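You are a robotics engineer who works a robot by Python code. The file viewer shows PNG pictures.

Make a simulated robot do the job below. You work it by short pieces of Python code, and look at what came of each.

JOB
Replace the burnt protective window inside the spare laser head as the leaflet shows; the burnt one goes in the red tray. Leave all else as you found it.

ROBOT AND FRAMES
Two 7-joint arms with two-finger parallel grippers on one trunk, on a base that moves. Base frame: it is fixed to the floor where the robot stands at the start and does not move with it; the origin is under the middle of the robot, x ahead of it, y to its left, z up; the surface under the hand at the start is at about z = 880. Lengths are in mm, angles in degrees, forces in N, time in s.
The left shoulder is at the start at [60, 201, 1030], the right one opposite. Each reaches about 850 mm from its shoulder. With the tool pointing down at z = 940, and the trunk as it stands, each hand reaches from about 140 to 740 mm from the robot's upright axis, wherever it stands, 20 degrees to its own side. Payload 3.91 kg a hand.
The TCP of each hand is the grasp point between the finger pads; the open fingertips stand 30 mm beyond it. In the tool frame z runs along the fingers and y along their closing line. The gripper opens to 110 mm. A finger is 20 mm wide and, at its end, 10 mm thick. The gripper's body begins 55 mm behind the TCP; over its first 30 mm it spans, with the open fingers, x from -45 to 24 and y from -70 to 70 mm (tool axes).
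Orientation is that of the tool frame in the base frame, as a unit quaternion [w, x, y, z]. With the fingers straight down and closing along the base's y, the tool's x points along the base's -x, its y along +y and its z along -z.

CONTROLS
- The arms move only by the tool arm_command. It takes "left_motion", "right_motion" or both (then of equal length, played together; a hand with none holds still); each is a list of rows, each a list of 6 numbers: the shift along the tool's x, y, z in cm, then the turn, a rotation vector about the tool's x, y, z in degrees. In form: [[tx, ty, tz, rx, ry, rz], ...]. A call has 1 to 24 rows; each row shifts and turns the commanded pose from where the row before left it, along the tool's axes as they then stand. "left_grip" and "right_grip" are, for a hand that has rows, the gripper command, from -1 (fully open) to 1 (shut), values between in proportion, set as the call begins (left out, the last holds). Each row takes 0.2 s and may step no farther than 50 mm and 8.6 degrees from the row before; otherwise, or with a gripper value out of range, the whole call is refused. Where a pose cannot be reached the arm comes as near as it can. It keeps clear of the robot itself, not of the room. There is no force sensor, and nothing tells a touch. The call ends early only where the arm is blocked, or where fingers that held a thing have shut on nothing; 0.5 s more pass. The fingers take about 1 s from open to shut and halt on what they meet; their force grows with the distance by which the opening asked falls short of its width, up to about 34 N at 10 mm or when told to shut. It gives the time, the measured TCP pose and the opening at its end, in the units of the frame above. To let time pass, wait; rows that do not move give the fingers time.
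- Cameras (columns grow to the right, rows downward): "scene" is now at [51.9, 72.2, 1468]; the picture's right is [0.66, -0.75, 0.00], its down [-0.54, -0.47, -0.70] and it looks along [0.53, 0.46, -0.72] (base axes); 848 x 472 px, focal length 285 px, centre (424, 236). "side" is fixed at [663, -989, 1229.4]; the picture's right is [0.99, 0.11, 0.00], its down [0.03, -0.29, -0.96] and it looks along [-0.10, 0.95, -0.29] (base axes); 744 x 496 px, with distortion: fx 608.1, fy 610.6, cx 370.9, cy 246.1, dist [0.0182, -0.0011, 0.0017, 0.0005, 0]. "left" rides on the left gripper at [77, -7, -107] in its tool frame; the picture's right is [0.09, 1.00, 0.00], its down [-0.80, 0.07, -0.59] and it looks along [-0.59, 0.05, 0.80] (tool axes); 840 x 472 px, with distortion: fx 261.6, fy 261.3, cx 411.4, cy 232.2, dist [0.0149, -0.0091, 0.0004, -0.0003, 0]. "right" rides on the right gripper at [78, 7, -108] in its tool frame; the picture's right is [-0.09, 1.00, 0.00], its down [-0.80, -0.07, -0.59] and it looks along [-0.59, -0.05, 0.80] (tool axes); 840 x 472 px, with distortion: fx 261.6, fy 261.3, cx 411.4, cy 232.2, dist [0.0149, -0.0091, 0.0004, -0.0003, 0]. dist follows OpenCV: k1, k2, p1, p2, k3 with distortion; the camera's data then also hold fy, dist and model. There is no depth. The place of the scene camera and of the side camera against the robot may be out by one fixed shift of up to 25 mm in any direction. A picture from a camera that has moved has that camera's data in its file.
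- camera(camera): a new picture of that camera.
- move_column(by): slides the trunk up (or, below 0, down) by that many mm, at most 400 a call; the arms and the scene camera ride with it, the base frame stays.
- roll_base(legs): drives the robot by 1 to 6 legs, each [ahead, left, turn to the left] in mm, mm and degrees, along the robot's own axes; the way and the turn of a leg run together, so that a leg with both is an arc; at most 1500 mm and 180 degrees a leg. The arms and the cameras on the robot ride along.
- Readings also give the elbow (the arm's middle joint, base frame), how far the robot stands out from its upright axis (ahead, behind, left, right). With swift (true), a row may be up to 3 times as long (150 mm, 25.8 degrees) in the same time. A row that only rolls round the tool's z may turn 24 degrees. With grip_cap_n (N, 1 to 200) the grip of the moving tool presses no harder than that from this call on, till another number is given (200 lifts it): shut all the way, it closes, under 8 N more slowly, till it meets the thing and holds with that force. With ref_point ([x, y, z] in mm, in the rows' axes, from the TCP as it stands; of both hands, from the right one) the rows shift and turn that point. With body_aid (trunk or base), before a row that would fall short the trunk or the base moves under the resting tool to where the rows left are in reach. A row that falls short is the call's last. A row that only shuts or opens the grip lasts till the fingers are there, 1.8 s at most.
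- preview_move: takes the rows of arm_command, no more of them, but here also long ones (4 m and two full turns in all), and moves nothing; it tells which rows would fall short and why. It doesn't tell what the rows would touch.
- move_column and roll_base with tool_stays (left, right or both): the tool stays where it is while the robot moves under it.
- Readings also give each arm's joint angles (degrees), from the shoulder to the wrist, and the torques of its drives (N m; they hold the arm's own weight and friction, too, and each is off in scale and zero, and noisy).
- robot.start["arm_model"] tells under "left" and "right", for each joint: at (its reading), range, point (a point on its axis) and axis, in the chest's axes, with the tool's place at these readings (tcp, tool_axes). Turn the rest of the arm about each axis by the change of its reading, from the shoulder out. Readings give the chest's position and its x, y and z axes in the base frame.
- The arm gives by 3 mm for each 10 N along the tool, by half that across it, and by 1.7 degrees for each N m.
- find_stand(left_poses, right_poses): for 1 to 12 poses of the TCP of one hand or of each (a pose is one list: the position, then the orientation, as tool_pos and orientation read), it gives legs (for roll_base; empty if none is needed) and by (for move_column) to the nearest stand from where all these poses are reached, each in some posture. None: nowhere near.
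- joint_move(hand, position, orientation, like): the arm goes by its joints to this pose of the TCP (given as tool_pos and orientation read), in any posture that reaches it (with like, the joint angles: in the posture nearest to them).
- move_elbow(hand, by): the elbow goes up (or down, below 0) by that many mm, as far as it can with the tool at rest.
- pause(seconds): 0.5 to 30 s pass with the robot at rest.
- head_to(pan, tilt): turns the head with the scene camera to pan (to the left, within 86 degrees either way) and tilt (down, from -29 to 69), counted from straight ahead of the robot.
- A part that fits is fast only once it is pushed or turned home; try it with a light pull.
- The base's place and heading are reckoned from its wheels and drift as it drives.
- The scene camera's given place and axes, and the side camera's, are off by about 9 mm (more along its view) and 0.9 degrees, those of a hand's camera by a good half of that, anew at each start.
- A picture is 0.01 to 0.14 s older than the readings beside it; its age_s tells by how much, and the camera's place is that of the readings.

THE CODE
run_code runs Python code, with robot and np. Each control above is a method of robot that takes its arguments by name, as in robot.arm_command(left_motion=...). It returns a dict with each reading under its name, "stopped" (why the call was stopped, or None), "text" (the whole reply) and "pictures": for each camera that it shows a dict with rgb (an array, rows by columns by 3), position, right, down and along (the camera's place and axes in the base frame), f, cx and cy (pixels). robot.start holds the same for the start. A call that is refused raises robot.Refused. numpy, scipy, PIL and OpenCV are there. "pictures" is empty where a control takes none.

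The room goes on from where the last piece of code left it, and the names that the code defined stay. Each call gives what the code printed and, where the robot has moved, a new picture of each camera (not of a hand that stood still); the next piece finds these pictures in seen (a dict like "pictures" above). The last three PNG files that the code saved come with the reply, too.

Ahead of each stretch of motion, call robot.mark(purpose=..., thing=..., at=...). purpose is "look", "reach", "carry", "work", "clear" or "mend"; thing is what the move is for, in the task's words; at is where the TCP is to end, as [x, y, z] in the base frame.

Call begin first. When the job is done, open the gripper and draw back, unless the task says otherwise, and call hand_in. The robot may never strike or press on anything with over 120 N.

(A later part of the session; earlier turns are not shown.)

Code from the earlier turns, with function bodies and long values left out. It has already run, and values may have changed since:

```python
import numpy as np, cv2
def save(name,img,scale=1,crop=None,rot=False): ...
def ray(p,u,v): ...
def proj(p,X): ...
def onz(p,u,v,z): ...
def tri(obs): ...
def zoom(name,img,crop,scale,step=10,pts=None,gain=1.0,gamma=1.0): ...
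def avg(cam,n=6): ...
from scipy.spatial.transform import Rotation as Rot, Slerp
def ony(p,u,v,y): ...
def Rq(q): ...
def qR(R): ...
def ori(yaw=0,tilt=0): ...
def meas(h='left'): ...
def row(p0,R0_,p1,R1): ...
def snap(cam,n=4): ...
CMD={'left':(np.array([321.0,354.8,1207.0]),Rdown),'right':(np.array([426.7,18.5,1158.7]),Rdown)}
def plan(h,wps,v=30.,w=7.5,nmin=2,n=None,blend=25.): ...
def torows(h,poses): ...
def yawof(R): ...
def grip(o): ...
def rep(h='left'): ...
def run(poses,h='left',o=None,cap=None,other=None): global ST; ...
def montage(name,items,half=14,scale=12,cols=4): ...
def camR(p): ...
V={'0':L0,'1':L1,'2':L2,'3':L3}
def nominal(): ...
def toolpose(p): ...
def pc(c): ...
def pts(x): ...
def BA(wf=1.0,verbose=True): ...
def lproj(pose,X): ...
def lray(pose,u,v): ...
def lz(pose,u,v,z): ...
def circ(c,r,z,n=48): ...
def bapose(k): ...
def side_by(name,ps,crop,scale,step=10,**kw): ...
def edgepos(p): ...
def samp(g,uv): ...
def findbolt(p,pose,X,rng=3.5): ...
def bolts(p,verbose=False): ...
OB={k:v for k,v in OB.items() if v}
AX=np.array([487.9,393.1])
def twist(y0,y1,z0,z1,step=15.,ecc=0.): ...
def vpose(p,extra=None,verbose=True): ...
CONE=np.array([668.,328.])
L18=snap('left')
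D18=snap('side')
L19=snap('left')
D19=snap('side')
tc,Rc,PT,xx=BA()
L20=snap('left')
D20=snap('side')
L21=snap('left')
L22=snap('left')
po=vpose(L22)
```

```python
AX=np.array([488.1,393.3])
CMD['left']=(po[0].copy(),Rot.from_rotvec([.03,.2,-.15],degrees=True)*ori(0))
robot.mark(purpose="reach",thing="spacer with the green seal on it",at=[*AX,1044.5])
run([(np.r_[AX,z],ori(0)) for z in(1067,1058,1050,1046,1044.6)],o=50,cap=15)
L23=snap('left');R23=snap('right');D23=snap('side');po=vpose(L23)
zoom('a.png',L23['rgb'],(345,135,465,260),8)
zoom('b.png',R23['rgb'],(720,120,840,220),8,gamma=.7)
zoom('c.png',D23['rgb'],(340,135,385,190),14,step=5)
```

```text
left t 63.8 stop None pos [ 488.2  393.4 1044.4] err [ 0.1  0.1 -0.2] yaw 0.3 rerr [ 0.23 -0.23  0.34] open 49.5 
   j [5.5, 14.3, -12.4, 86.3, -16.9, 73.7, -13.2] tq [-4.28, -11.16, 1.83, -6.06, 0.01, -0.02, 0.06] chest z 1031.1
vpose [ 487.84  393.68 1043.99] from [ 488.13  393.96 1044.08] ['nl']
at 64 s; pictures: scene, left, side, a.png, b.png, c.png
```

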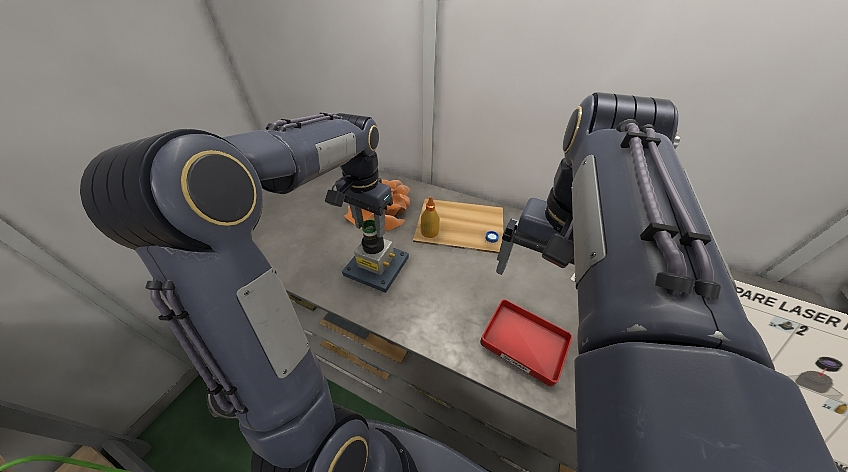

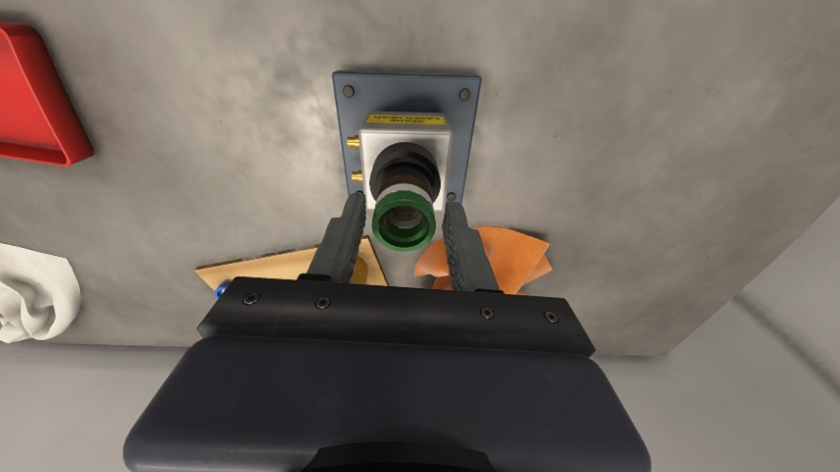

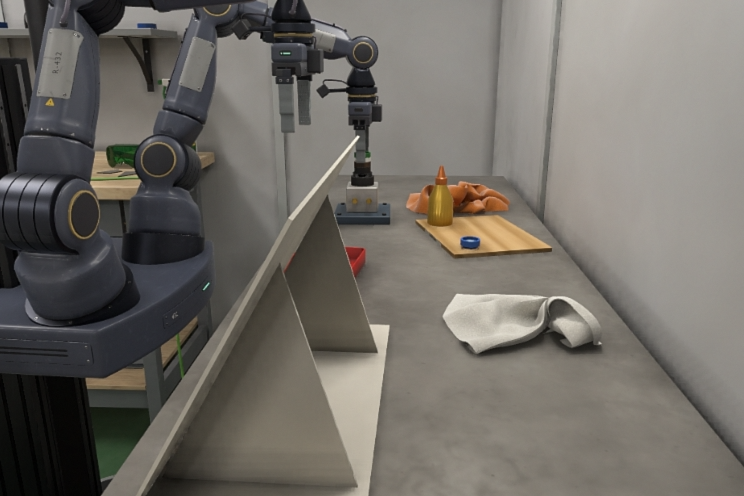

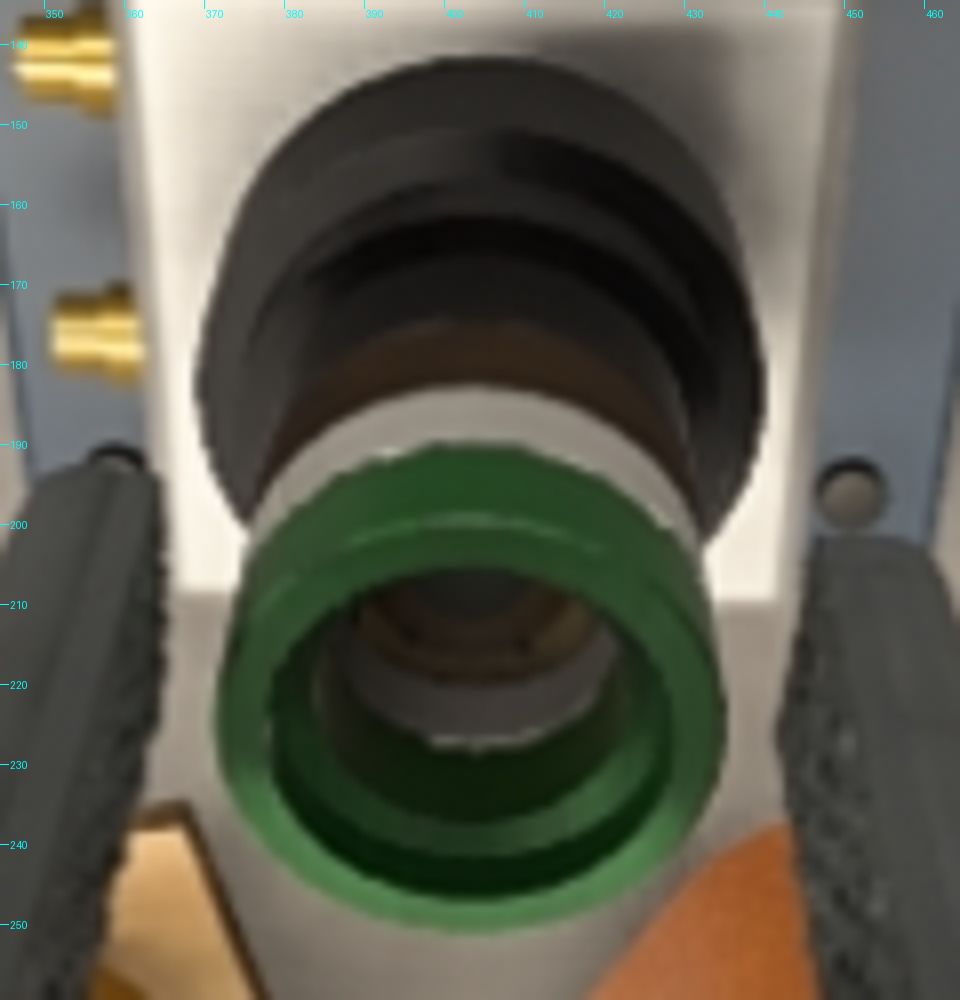

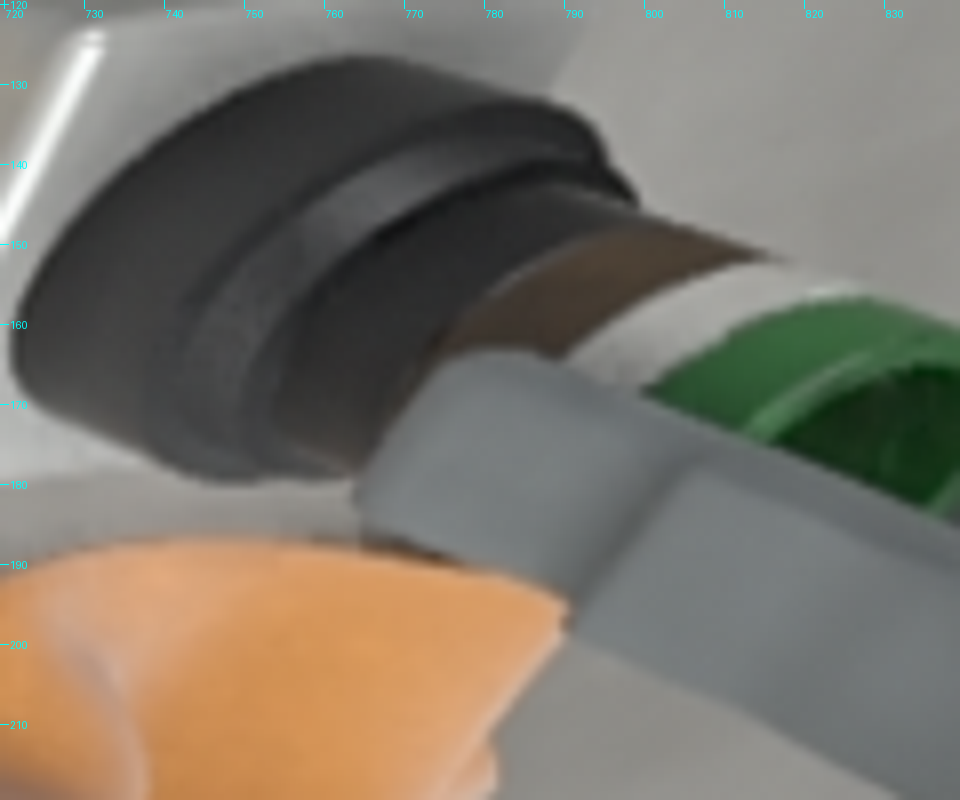

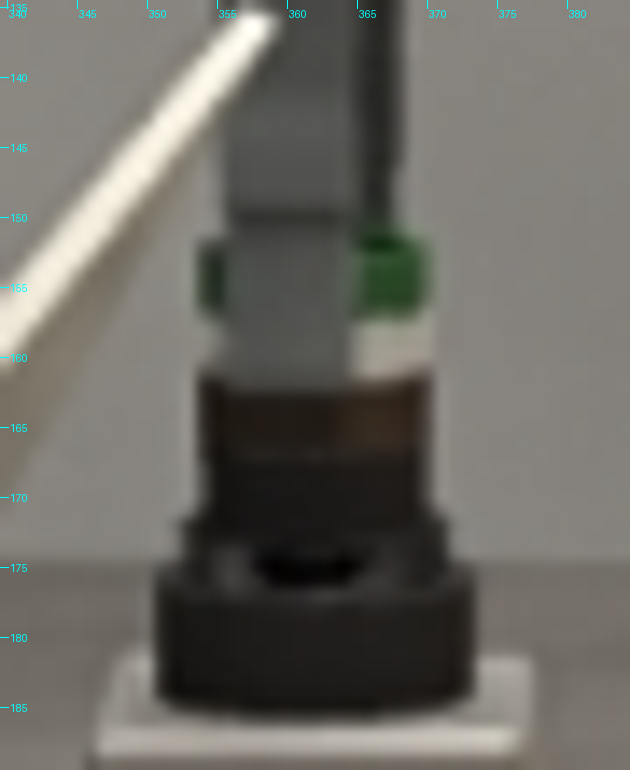

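```python
run([(np.r_[AX,1045.3],ori(0))]*3,o=0)
L24=snap('left');R24=snap('right');po24=vpose(L24)
RING=np.array([690.,222.])
robot.mark(purpose="carry",thing="spacer with the green seal on it, to the board",at=[*RING,924])
run([(np.r_[AX,z],ori(0)) for z in(1047,1050,1055,1063,1070)])
L25=snap('left');R25=snap('right');D25=snap('side');po=vpose(L25)
side_by('a.png',[L24,L25],(345,135,465,260),6)
zoom('b.png',R25['rgb'],(720,120,840,220),8,gamma=.7)
zoom('c.png',D25['rgb'],(340,130,385,190),14,step=5)
```

```text
left t 65.4 stop None pos [ 488.2  394.1 1045.2] err [ 0.1  0.8 -0.1] yaw 0.2 rerr [ 0.11 -0.23  0.23] open 37.5 
   j [5.6, 14.4, -12.4, 85.9, -16.8, 74.2, -13.4] tq [-3.98, -10.69, 1.73, -5.96, 0.02, 0.03, 0.04] chest z 1031.1
vpose [ 487.9   394.02 1045.39] from [ 488.41  394.42 1045.46] ['nr', 'nl', 'fl']
left t 66.8 stop None pos [ 487.7  392.8 1069.9] err [-0.4 -0.5 -0.1] yaw 0.2 rerr [ 0.11 -0.23  0.23] open 37.5 
   j [4.6, 13.5, -11.9, 82.8, -16.9, 78.5, -13.2] tq [-4.21, -10.15, 2.08, -6.4, 0.07, 0.05, 0.07] chest z 1031.1
vpose [ 487.84  393.29 1070.16] from [ 487.63  393.06 1070.  ] ['nr', 'nl', 'fr', 'fl']
at 67 s; pictures: scene, left, side, a.png, b.png, c.png
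```

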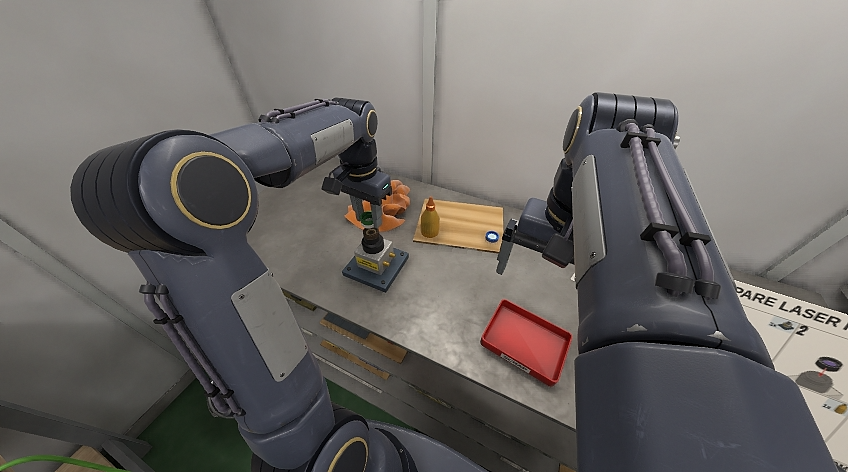

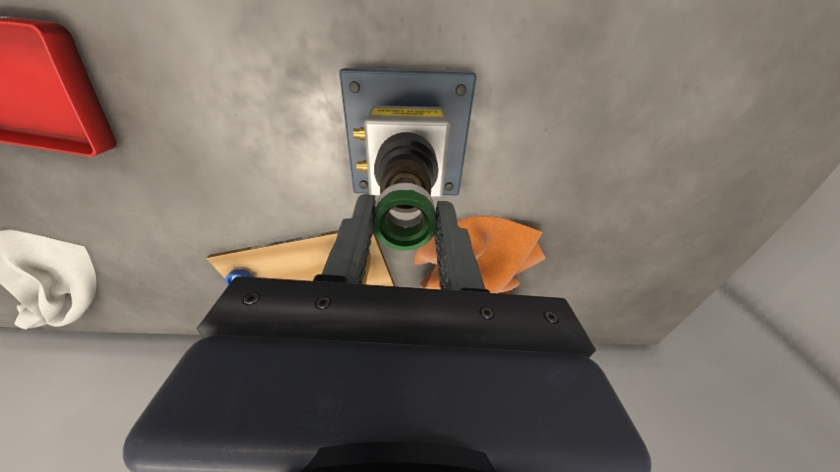

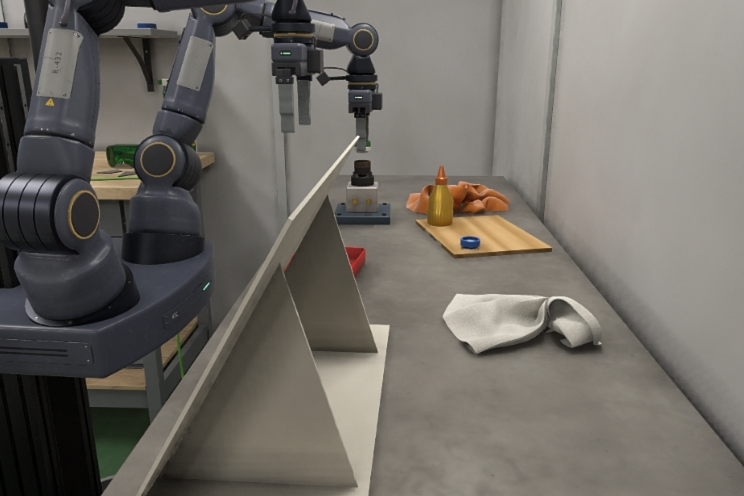

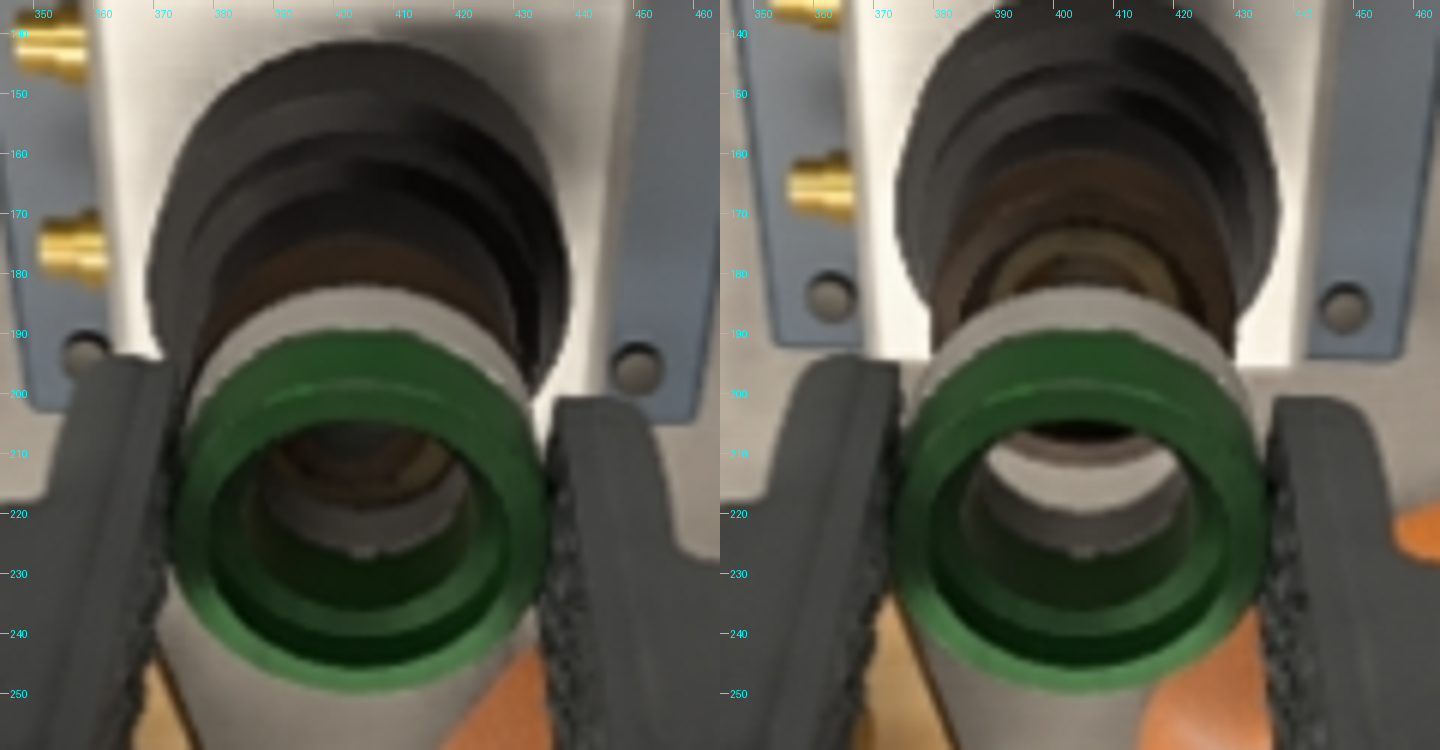

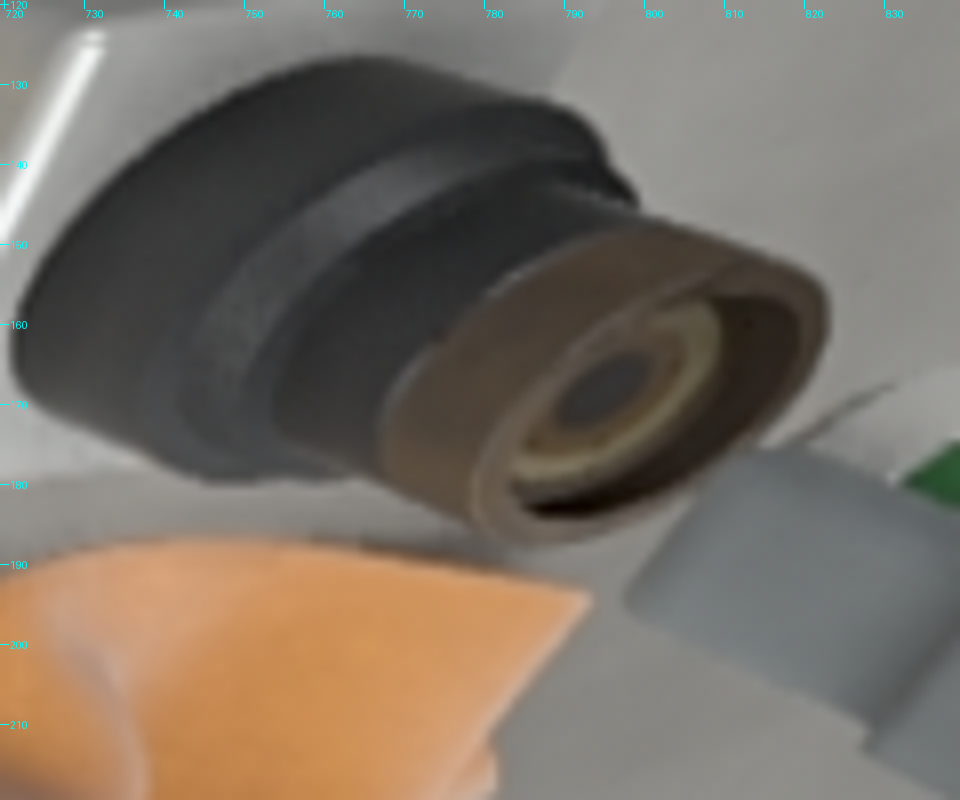

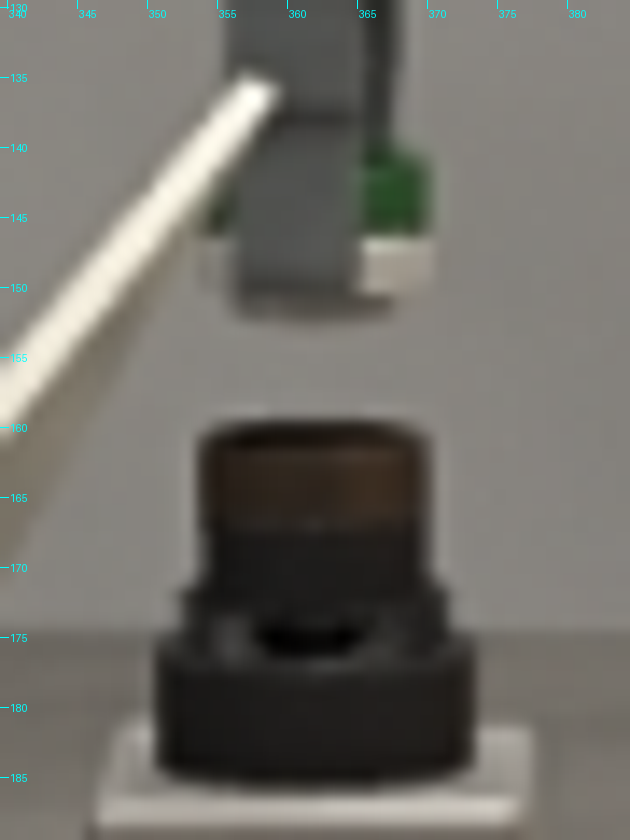

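```python
RING=np.array([692.,218.])
ps=plan('left',[([560,320,1075],ori(0)),([*RING,1010],ori(0)),([*RING,935],ori(0))],v=28,blend=50)+[(np.r_[RING,z],ori(0)) for z in(929,925.5,923.8)]
print(len(ps),robot.preview_move(left_motion=torows('left',ps))['text'])
run(ps)
L26=snap('left');D26=snap('side');R26=snap('right');print(toolpose(L26)[0])
side_by('a.png',[L25,L26],(345,135,465,260),6)
zoom('c.png',D26['rgb'],(425,205,490,255),16,step=5)
```

```text
18 every row is in reach
left t 71.3 stop None pos [693.6 218.6 926.5] err [1.6 0.6 2.7] yaw 0.2 rerr [ 0.11 -0.23  0.23] open 37.5 
   j [-4.7, 56.5, -7.1, 49.8, -14.8, 74.5, 5.1] tq [-6.59, -17.67, 0.91, -5.96, -0.03, -0.03, 0.03] chest z 1030.9
[693.33048617 218.6877082  925.6700036 ]
at 71 s; pictures: scene, left, side, a.png, c.png
```

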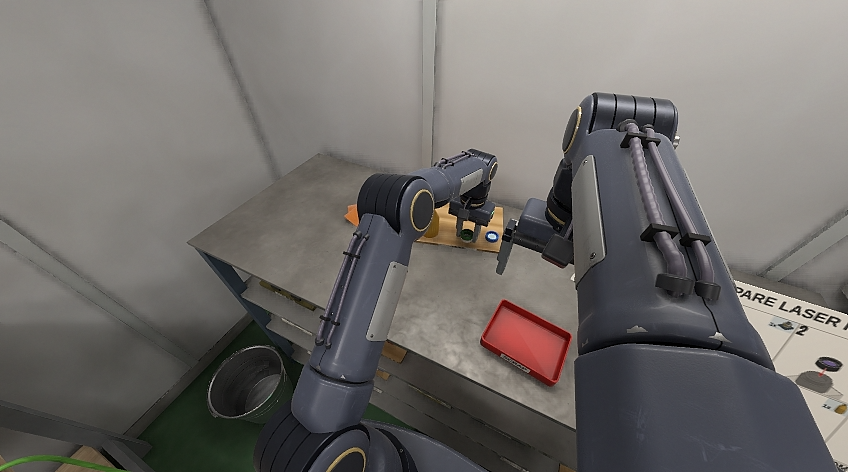

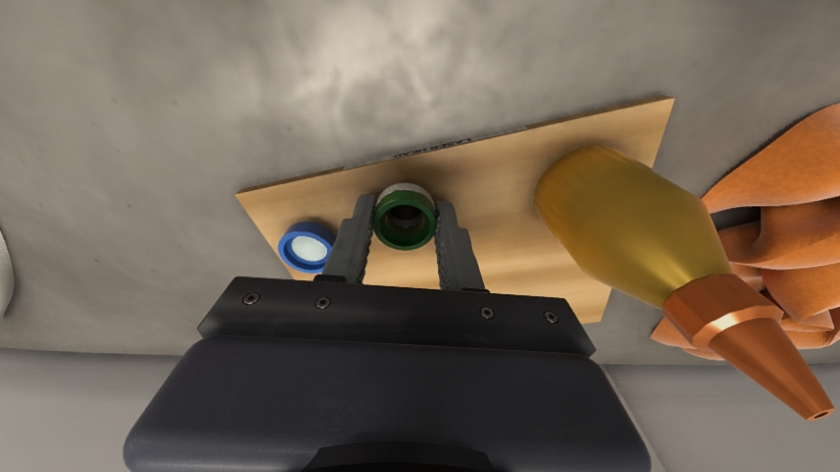

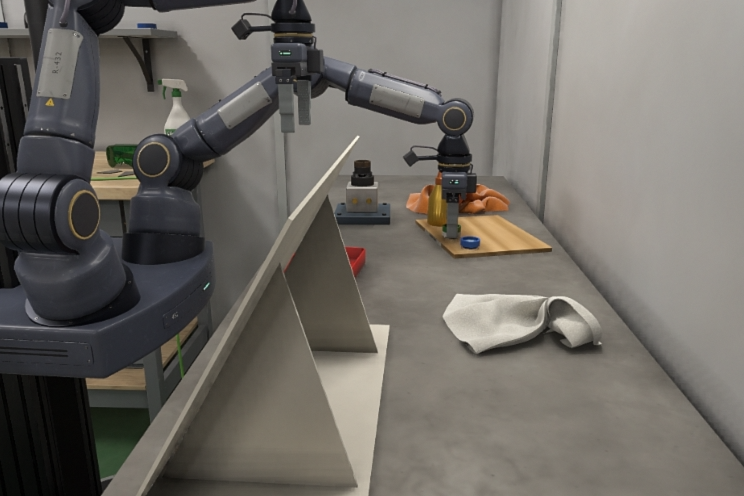

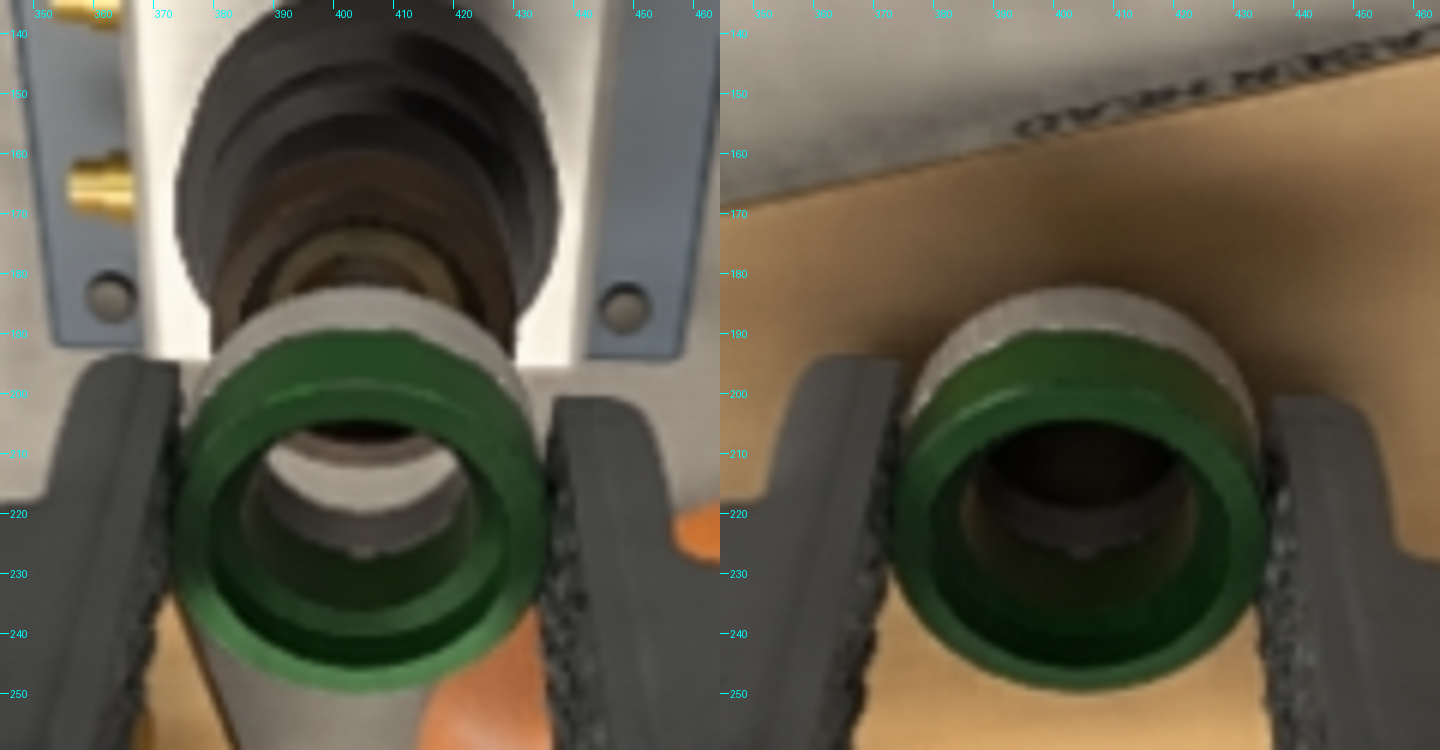

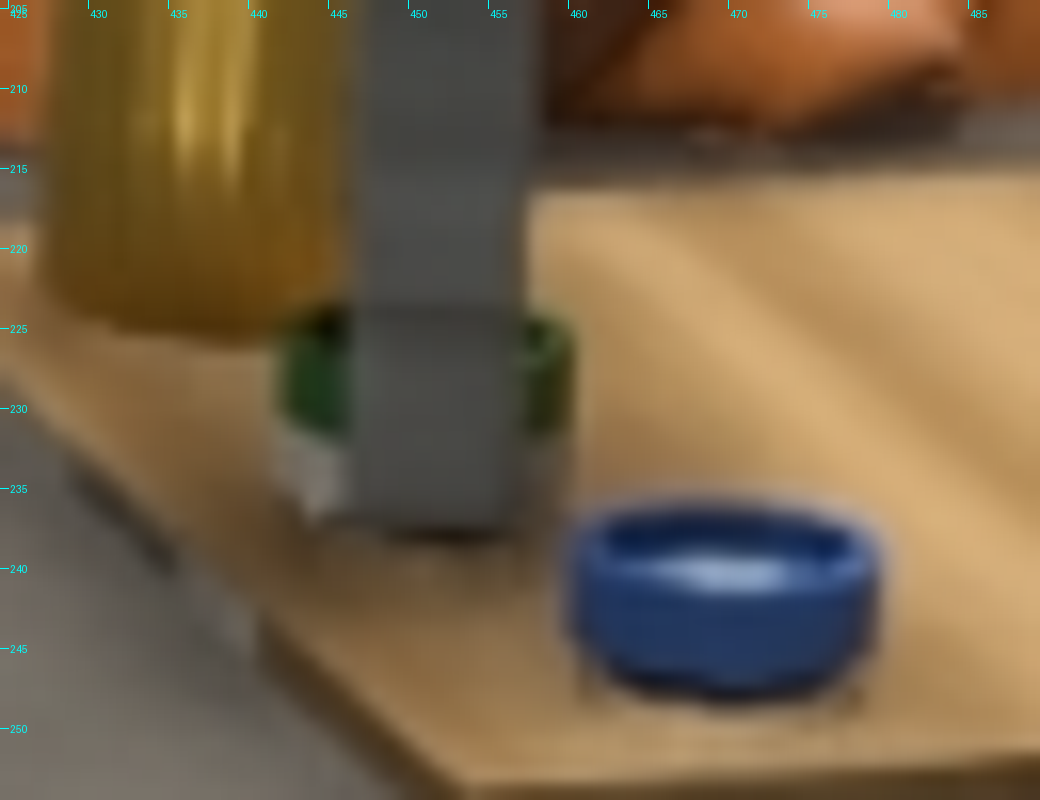

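```python
robot.mark(purpose="clear",thing="spacer with the green seal on it",at=[*RING,1000])
run([(np.r_[RING,925.0],ori(0))]*2,o=52)
L27=snap('left');print(toolpose(L27)[0])
robot.mark(purpose="reach",thing="burnt protective window",at=[*AX,1033.5])
ps=plan('left',[([*RING,1015],ori(0)),([560,320,1075],ori(0)),([*AX,1072],ori(0)),([*AX,1033.5],ori(0))],v=28,blend=40)
run(ps)
L28=snap('left');R28=snap('right');D28=snap('side');po=vpose(L28)
side_by('a.png',[L27,L28],(345,135,465,260),6)
zoom('c.png',D28['rgb'],(340,135,385,190),14,step=5)
```

```text
left t 71.8 stop None pos [693.8 219.  926.3] err [1.8 1.  1.3] yaw 0.2 rerr [ 0.   -0.23  0.23] open 51.8 
   j [-4.7, 56.5, -7.1, 49.7, -14.8, 74.6, 5.0] tq [-7.22, -19.28, 1.27, -5.94, 0.07, -0.05, 0.03] chest z 1030.8
[693.55123151 219.10384832 925.41090448]
left t 75.6 stop None pos [ 486.9  394.7 1032.5] err [-1.2  1.4 -1. ] yaw 0.2 rerr [ 0.   -0.23  0.23] open 51.8 
   j [6.2, 15.1, -12.7, 87.3, -16.6, 72.1, -13.7] tq [-4.22, -11.2, 1.84, -6.19, 0.06, 0.11, 0.05] chest z 1031.0
vpose [ 487.53  395.35 1032.31] from [ 487.57  395.85 1032.17] ['nr', 'nl']
at 76 s; pictures: scene, left, side, a.png, c.png
```

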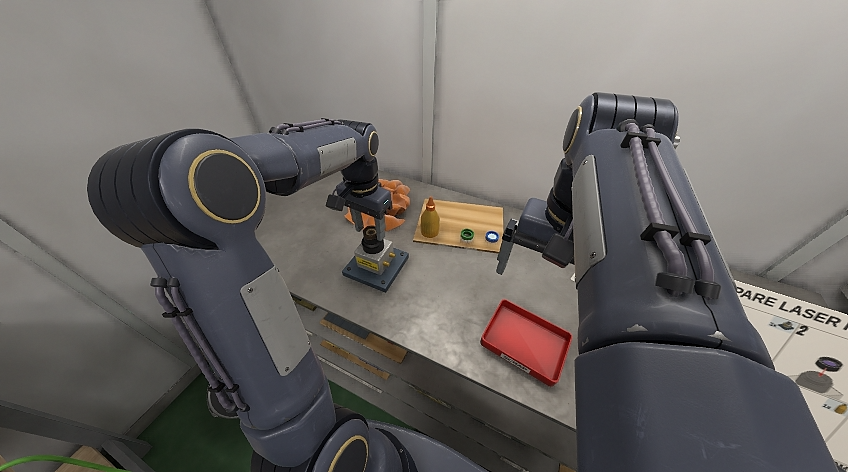

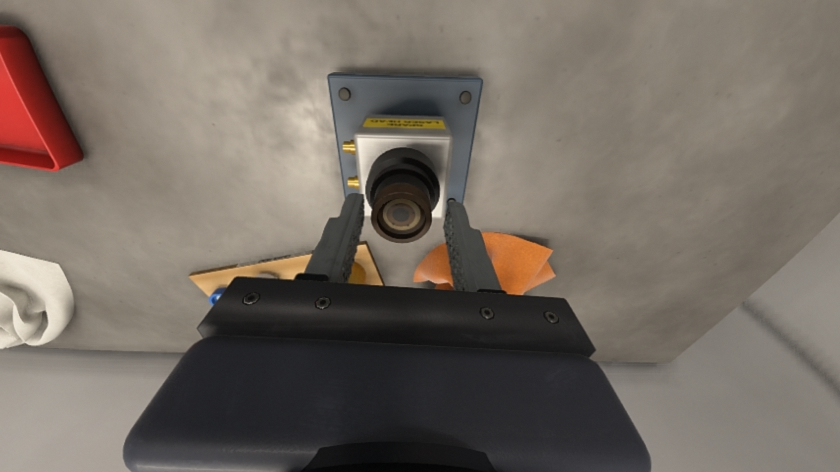

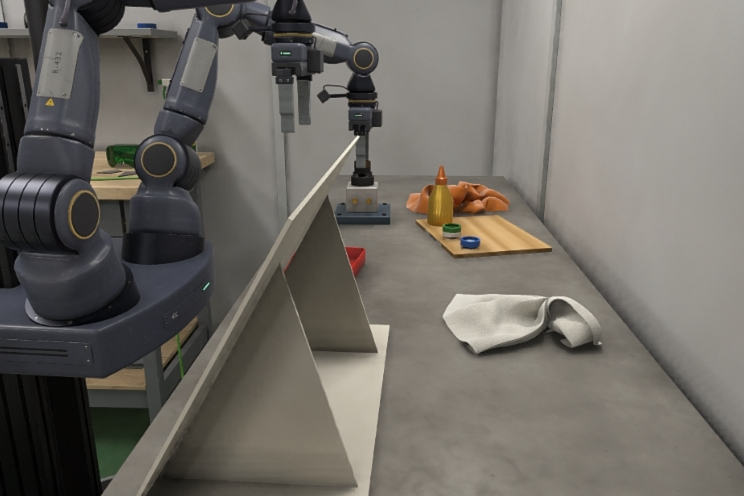

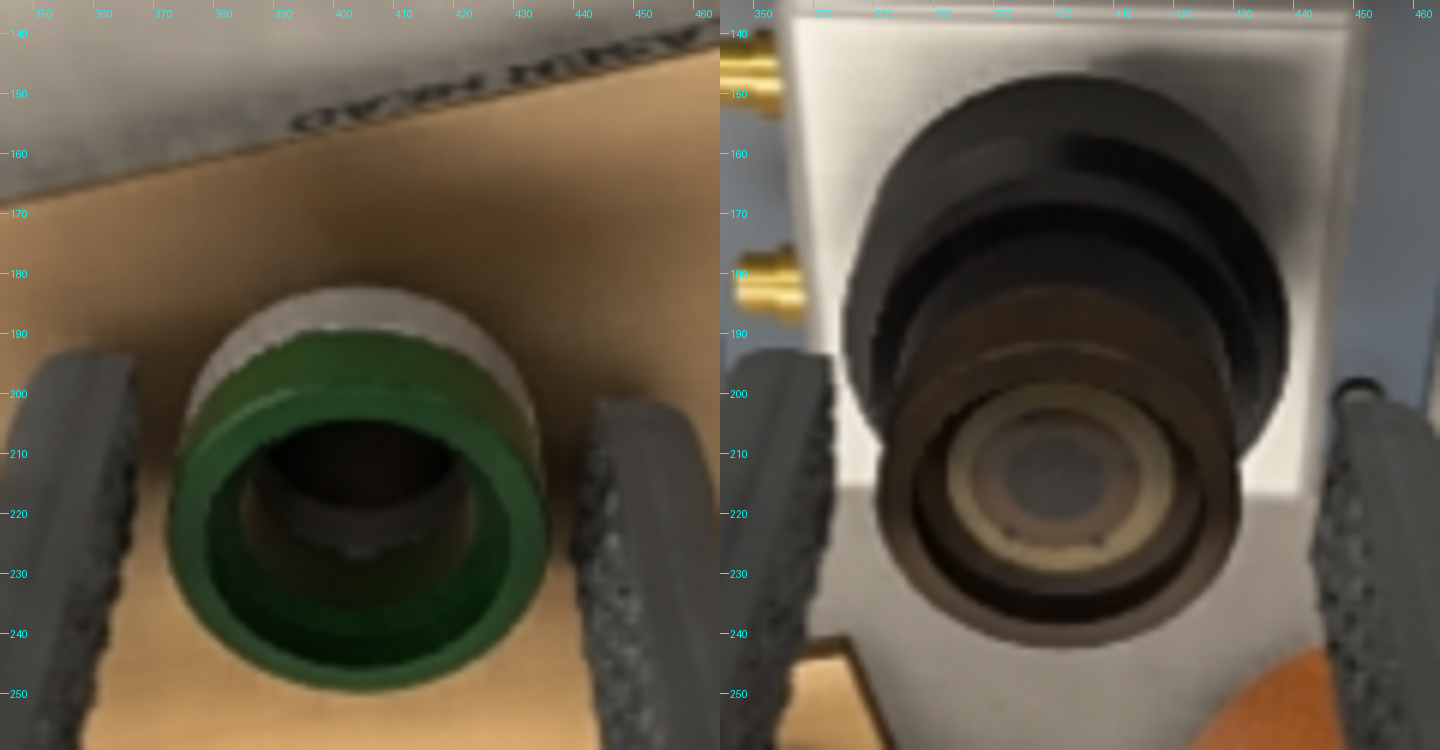

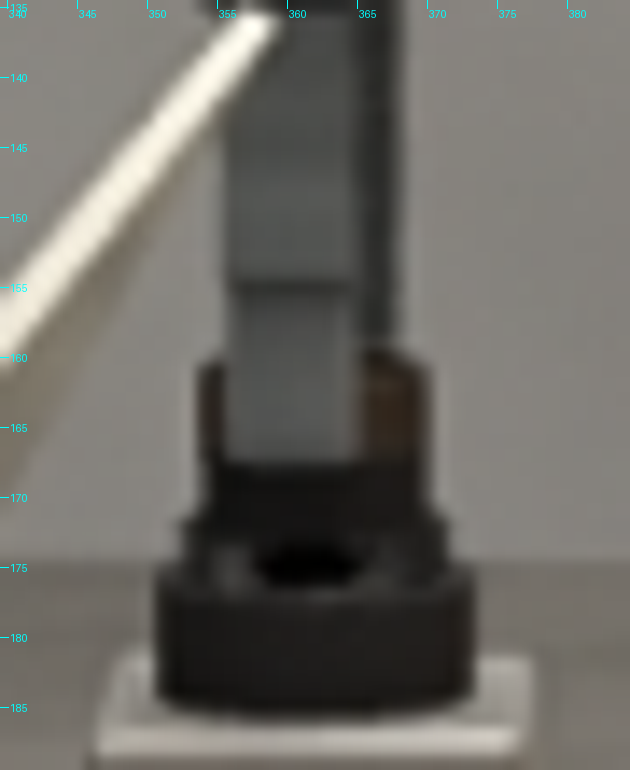

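```python
CMD['left']=(po[0].copy(),Rot.from_rotvec([.05,-.15,.2],degrees=True)*ori(0))
run([(np.r_[AX,1033.4],ori(0))]*3,o=0)
L29=snap('left');R29=snap('right');po29=vpose(L29)
for uv in [(710,155),(820,198),(731,267),(632,232)]: print('tray',lz(bapose('8'),*uv,903).round(0))
robot.mark(purpose="carry",thing="burnt protective window, to the red tray",at=[480,10,922])
run([(np.r_[AX,z],ori(0)) for z in(1035,1038,1043,1051,1058)])
L30=snap('left');R30=snap('right');D30=snap('side');po=vpose(L30)
side_by('a.png',[L29,L30],(345,135,465,260),6,gamma=.7)
zoom('b.png',R30['rgb'],(720,120,840,220),8,gamma=.7)
zoom('c.png',D30['rgb'],(340,130,385,190),14,step=5)
```

```text
left t 77.0 stop None pos [ 488.7  393.2 1034.5] err [ 0.6 -0.1  1.1] yaw -0.1 rerr [-0.23  0.11 -0.11] open 37.2 
   j [5.9, 15.2, -12.5, 87.0, -16.5, 72.6, -13.7] tq [-3.65, -11.31, 1.57, -5.82, 0.12, 0.13, 0.02] chest z 1031.0
vpose [ 488.32  392.61 1033.84] from [ 488.54  393.1  1033.97] ['nl']
tray [539.  82. 903.]
tray [523. -97. 903.]
tray [407. -85. 903.]
tray [435.  95. 903.]
left t 78.5 stop None pos [ 488.7  392.3 1059.5] err [ 0.6 -1.   1.5] yaw -0.1 rerr [-0.23  0.11 -0.11] open 37.2 
   j [4.9, 14.1, -12.1, 83.9, -16.6, 77.0, -13.6] tq [-4.36, -10.22, 2.11, -6.0, -0.04, 0.04, 0.08] chest z 1031.0
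vpose [ 488.79  392.46 1059.12] from [ 488.79  392.16 1058.92] ['nr', 'nl', 'fl']
at 78 s; pictures: scene, left, side, a.png, b.png, c.png
```

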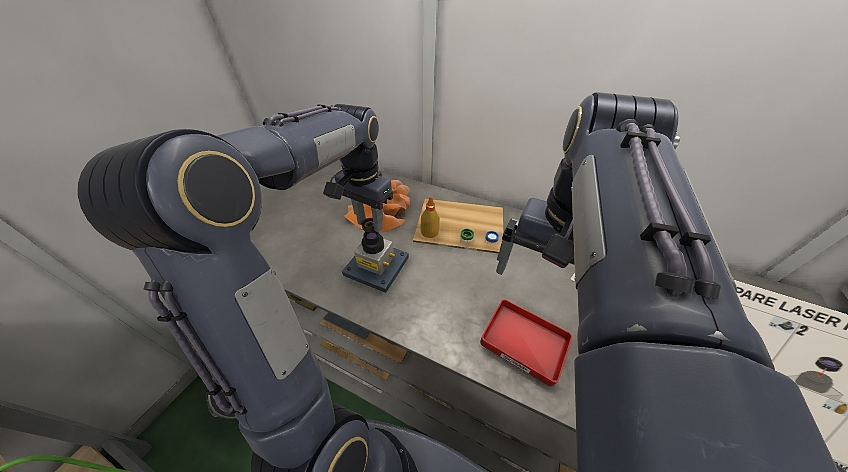

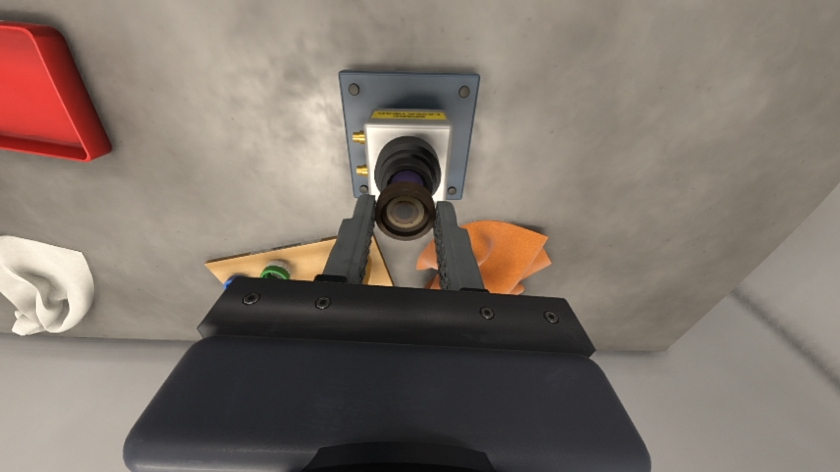

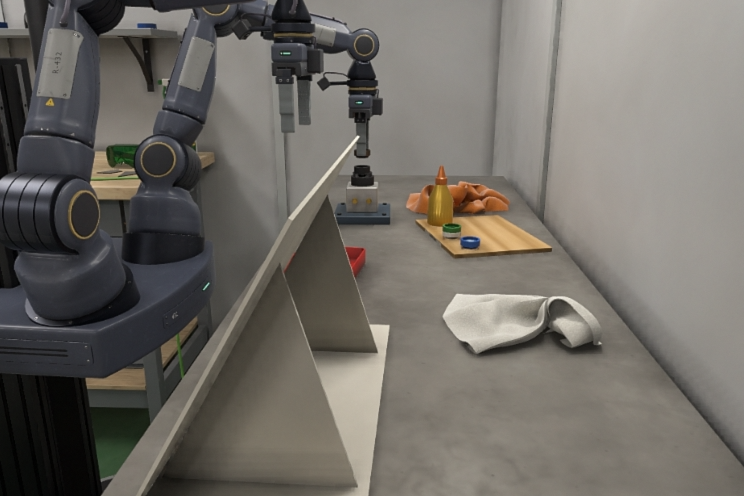

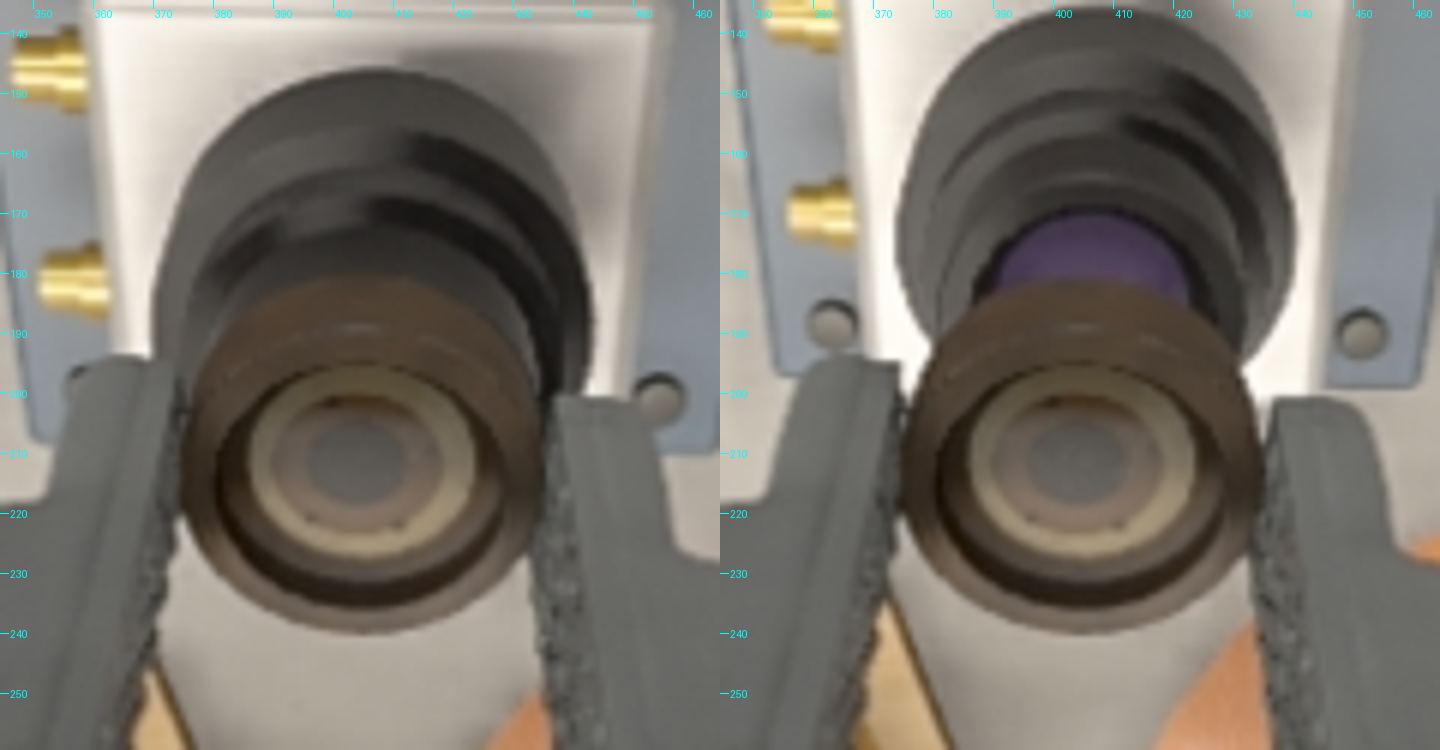

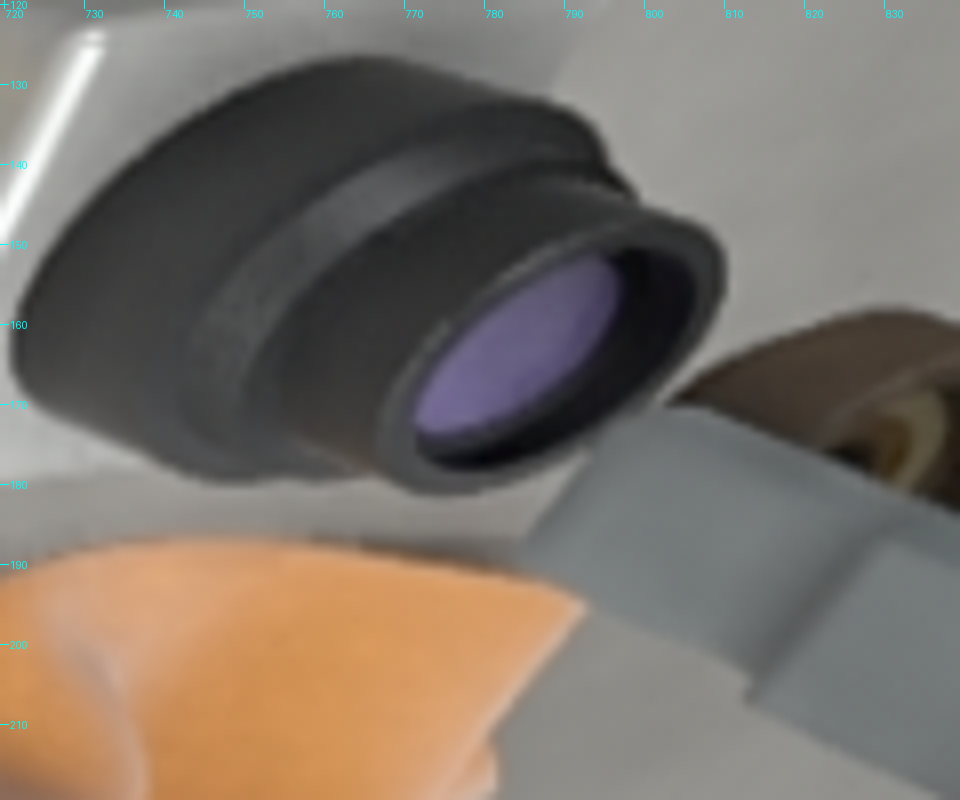

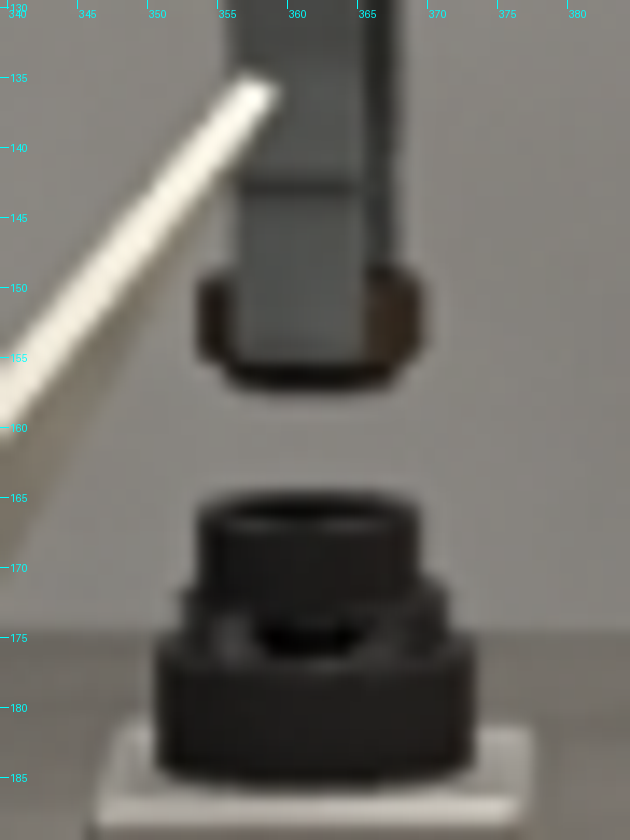

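```python
CMD['left']=(CMD['left'][0]+[.4,-.6,.6],Rot.from_rotvec([-.1,.05,-.05],degrees=True)*ori(0))
TR=np.array([480.,25.])
ps=plan('left',[([486,300,1075],ori(0)),([*TR,1020],ori(0)),([*TR,933],ori(0))],v=30,blend=50)+[(np.r_[TR,z],ori(0)) for z in(926.5,922.5,920.5)]
pr=plan('right',[([400,-175,1205],ori(20))],v=32); pr=pr+[pr[-1]]*(len(ps)-len(pr))
t=robot.preview_move(left_motion=torows('left',ps),right_motion=torows('right',pr))['text'];print(len(ps),t)
if t.startswith('every'):
    run(ps,other=pr)
    L31=snap('left');R31=snap('right');print(toolpose(L31)[0])
```

```text
20 every row is in reach
left t 83.5 stop None pos [480.   25.8 921.7] err [0.  0.8 1.2] yaw 0.1 rerr [ 0.11 -0.23  0.11] open 37.2 
   j [-28.3, 38.8, 0.2, 99.7, -22.6, 53.4, 43.8] tq [-5.5, -12.18, 1.97, -5.16, 0.05, -0.06, 0.09] chest z 1030.7
right t 83.5 stop None pos [ 398.9 -176.9 1205.8] err [-1.1 -1.9  0.8] yaw 19.9 rerr [ 0.21  0.15 -0.08] open 109.9 
   j [80.4, -22.3, 83.2, 85.5, 2.3, 98.0, -17.5] tq [-2.82, -0.14, 0.1, -5.89, 0.1, 0.15, 0.09] chest z 1030.7
[479.98671942  25.55711776 921.48774871]
at 83 s; pictures: scene, right, left, side
```

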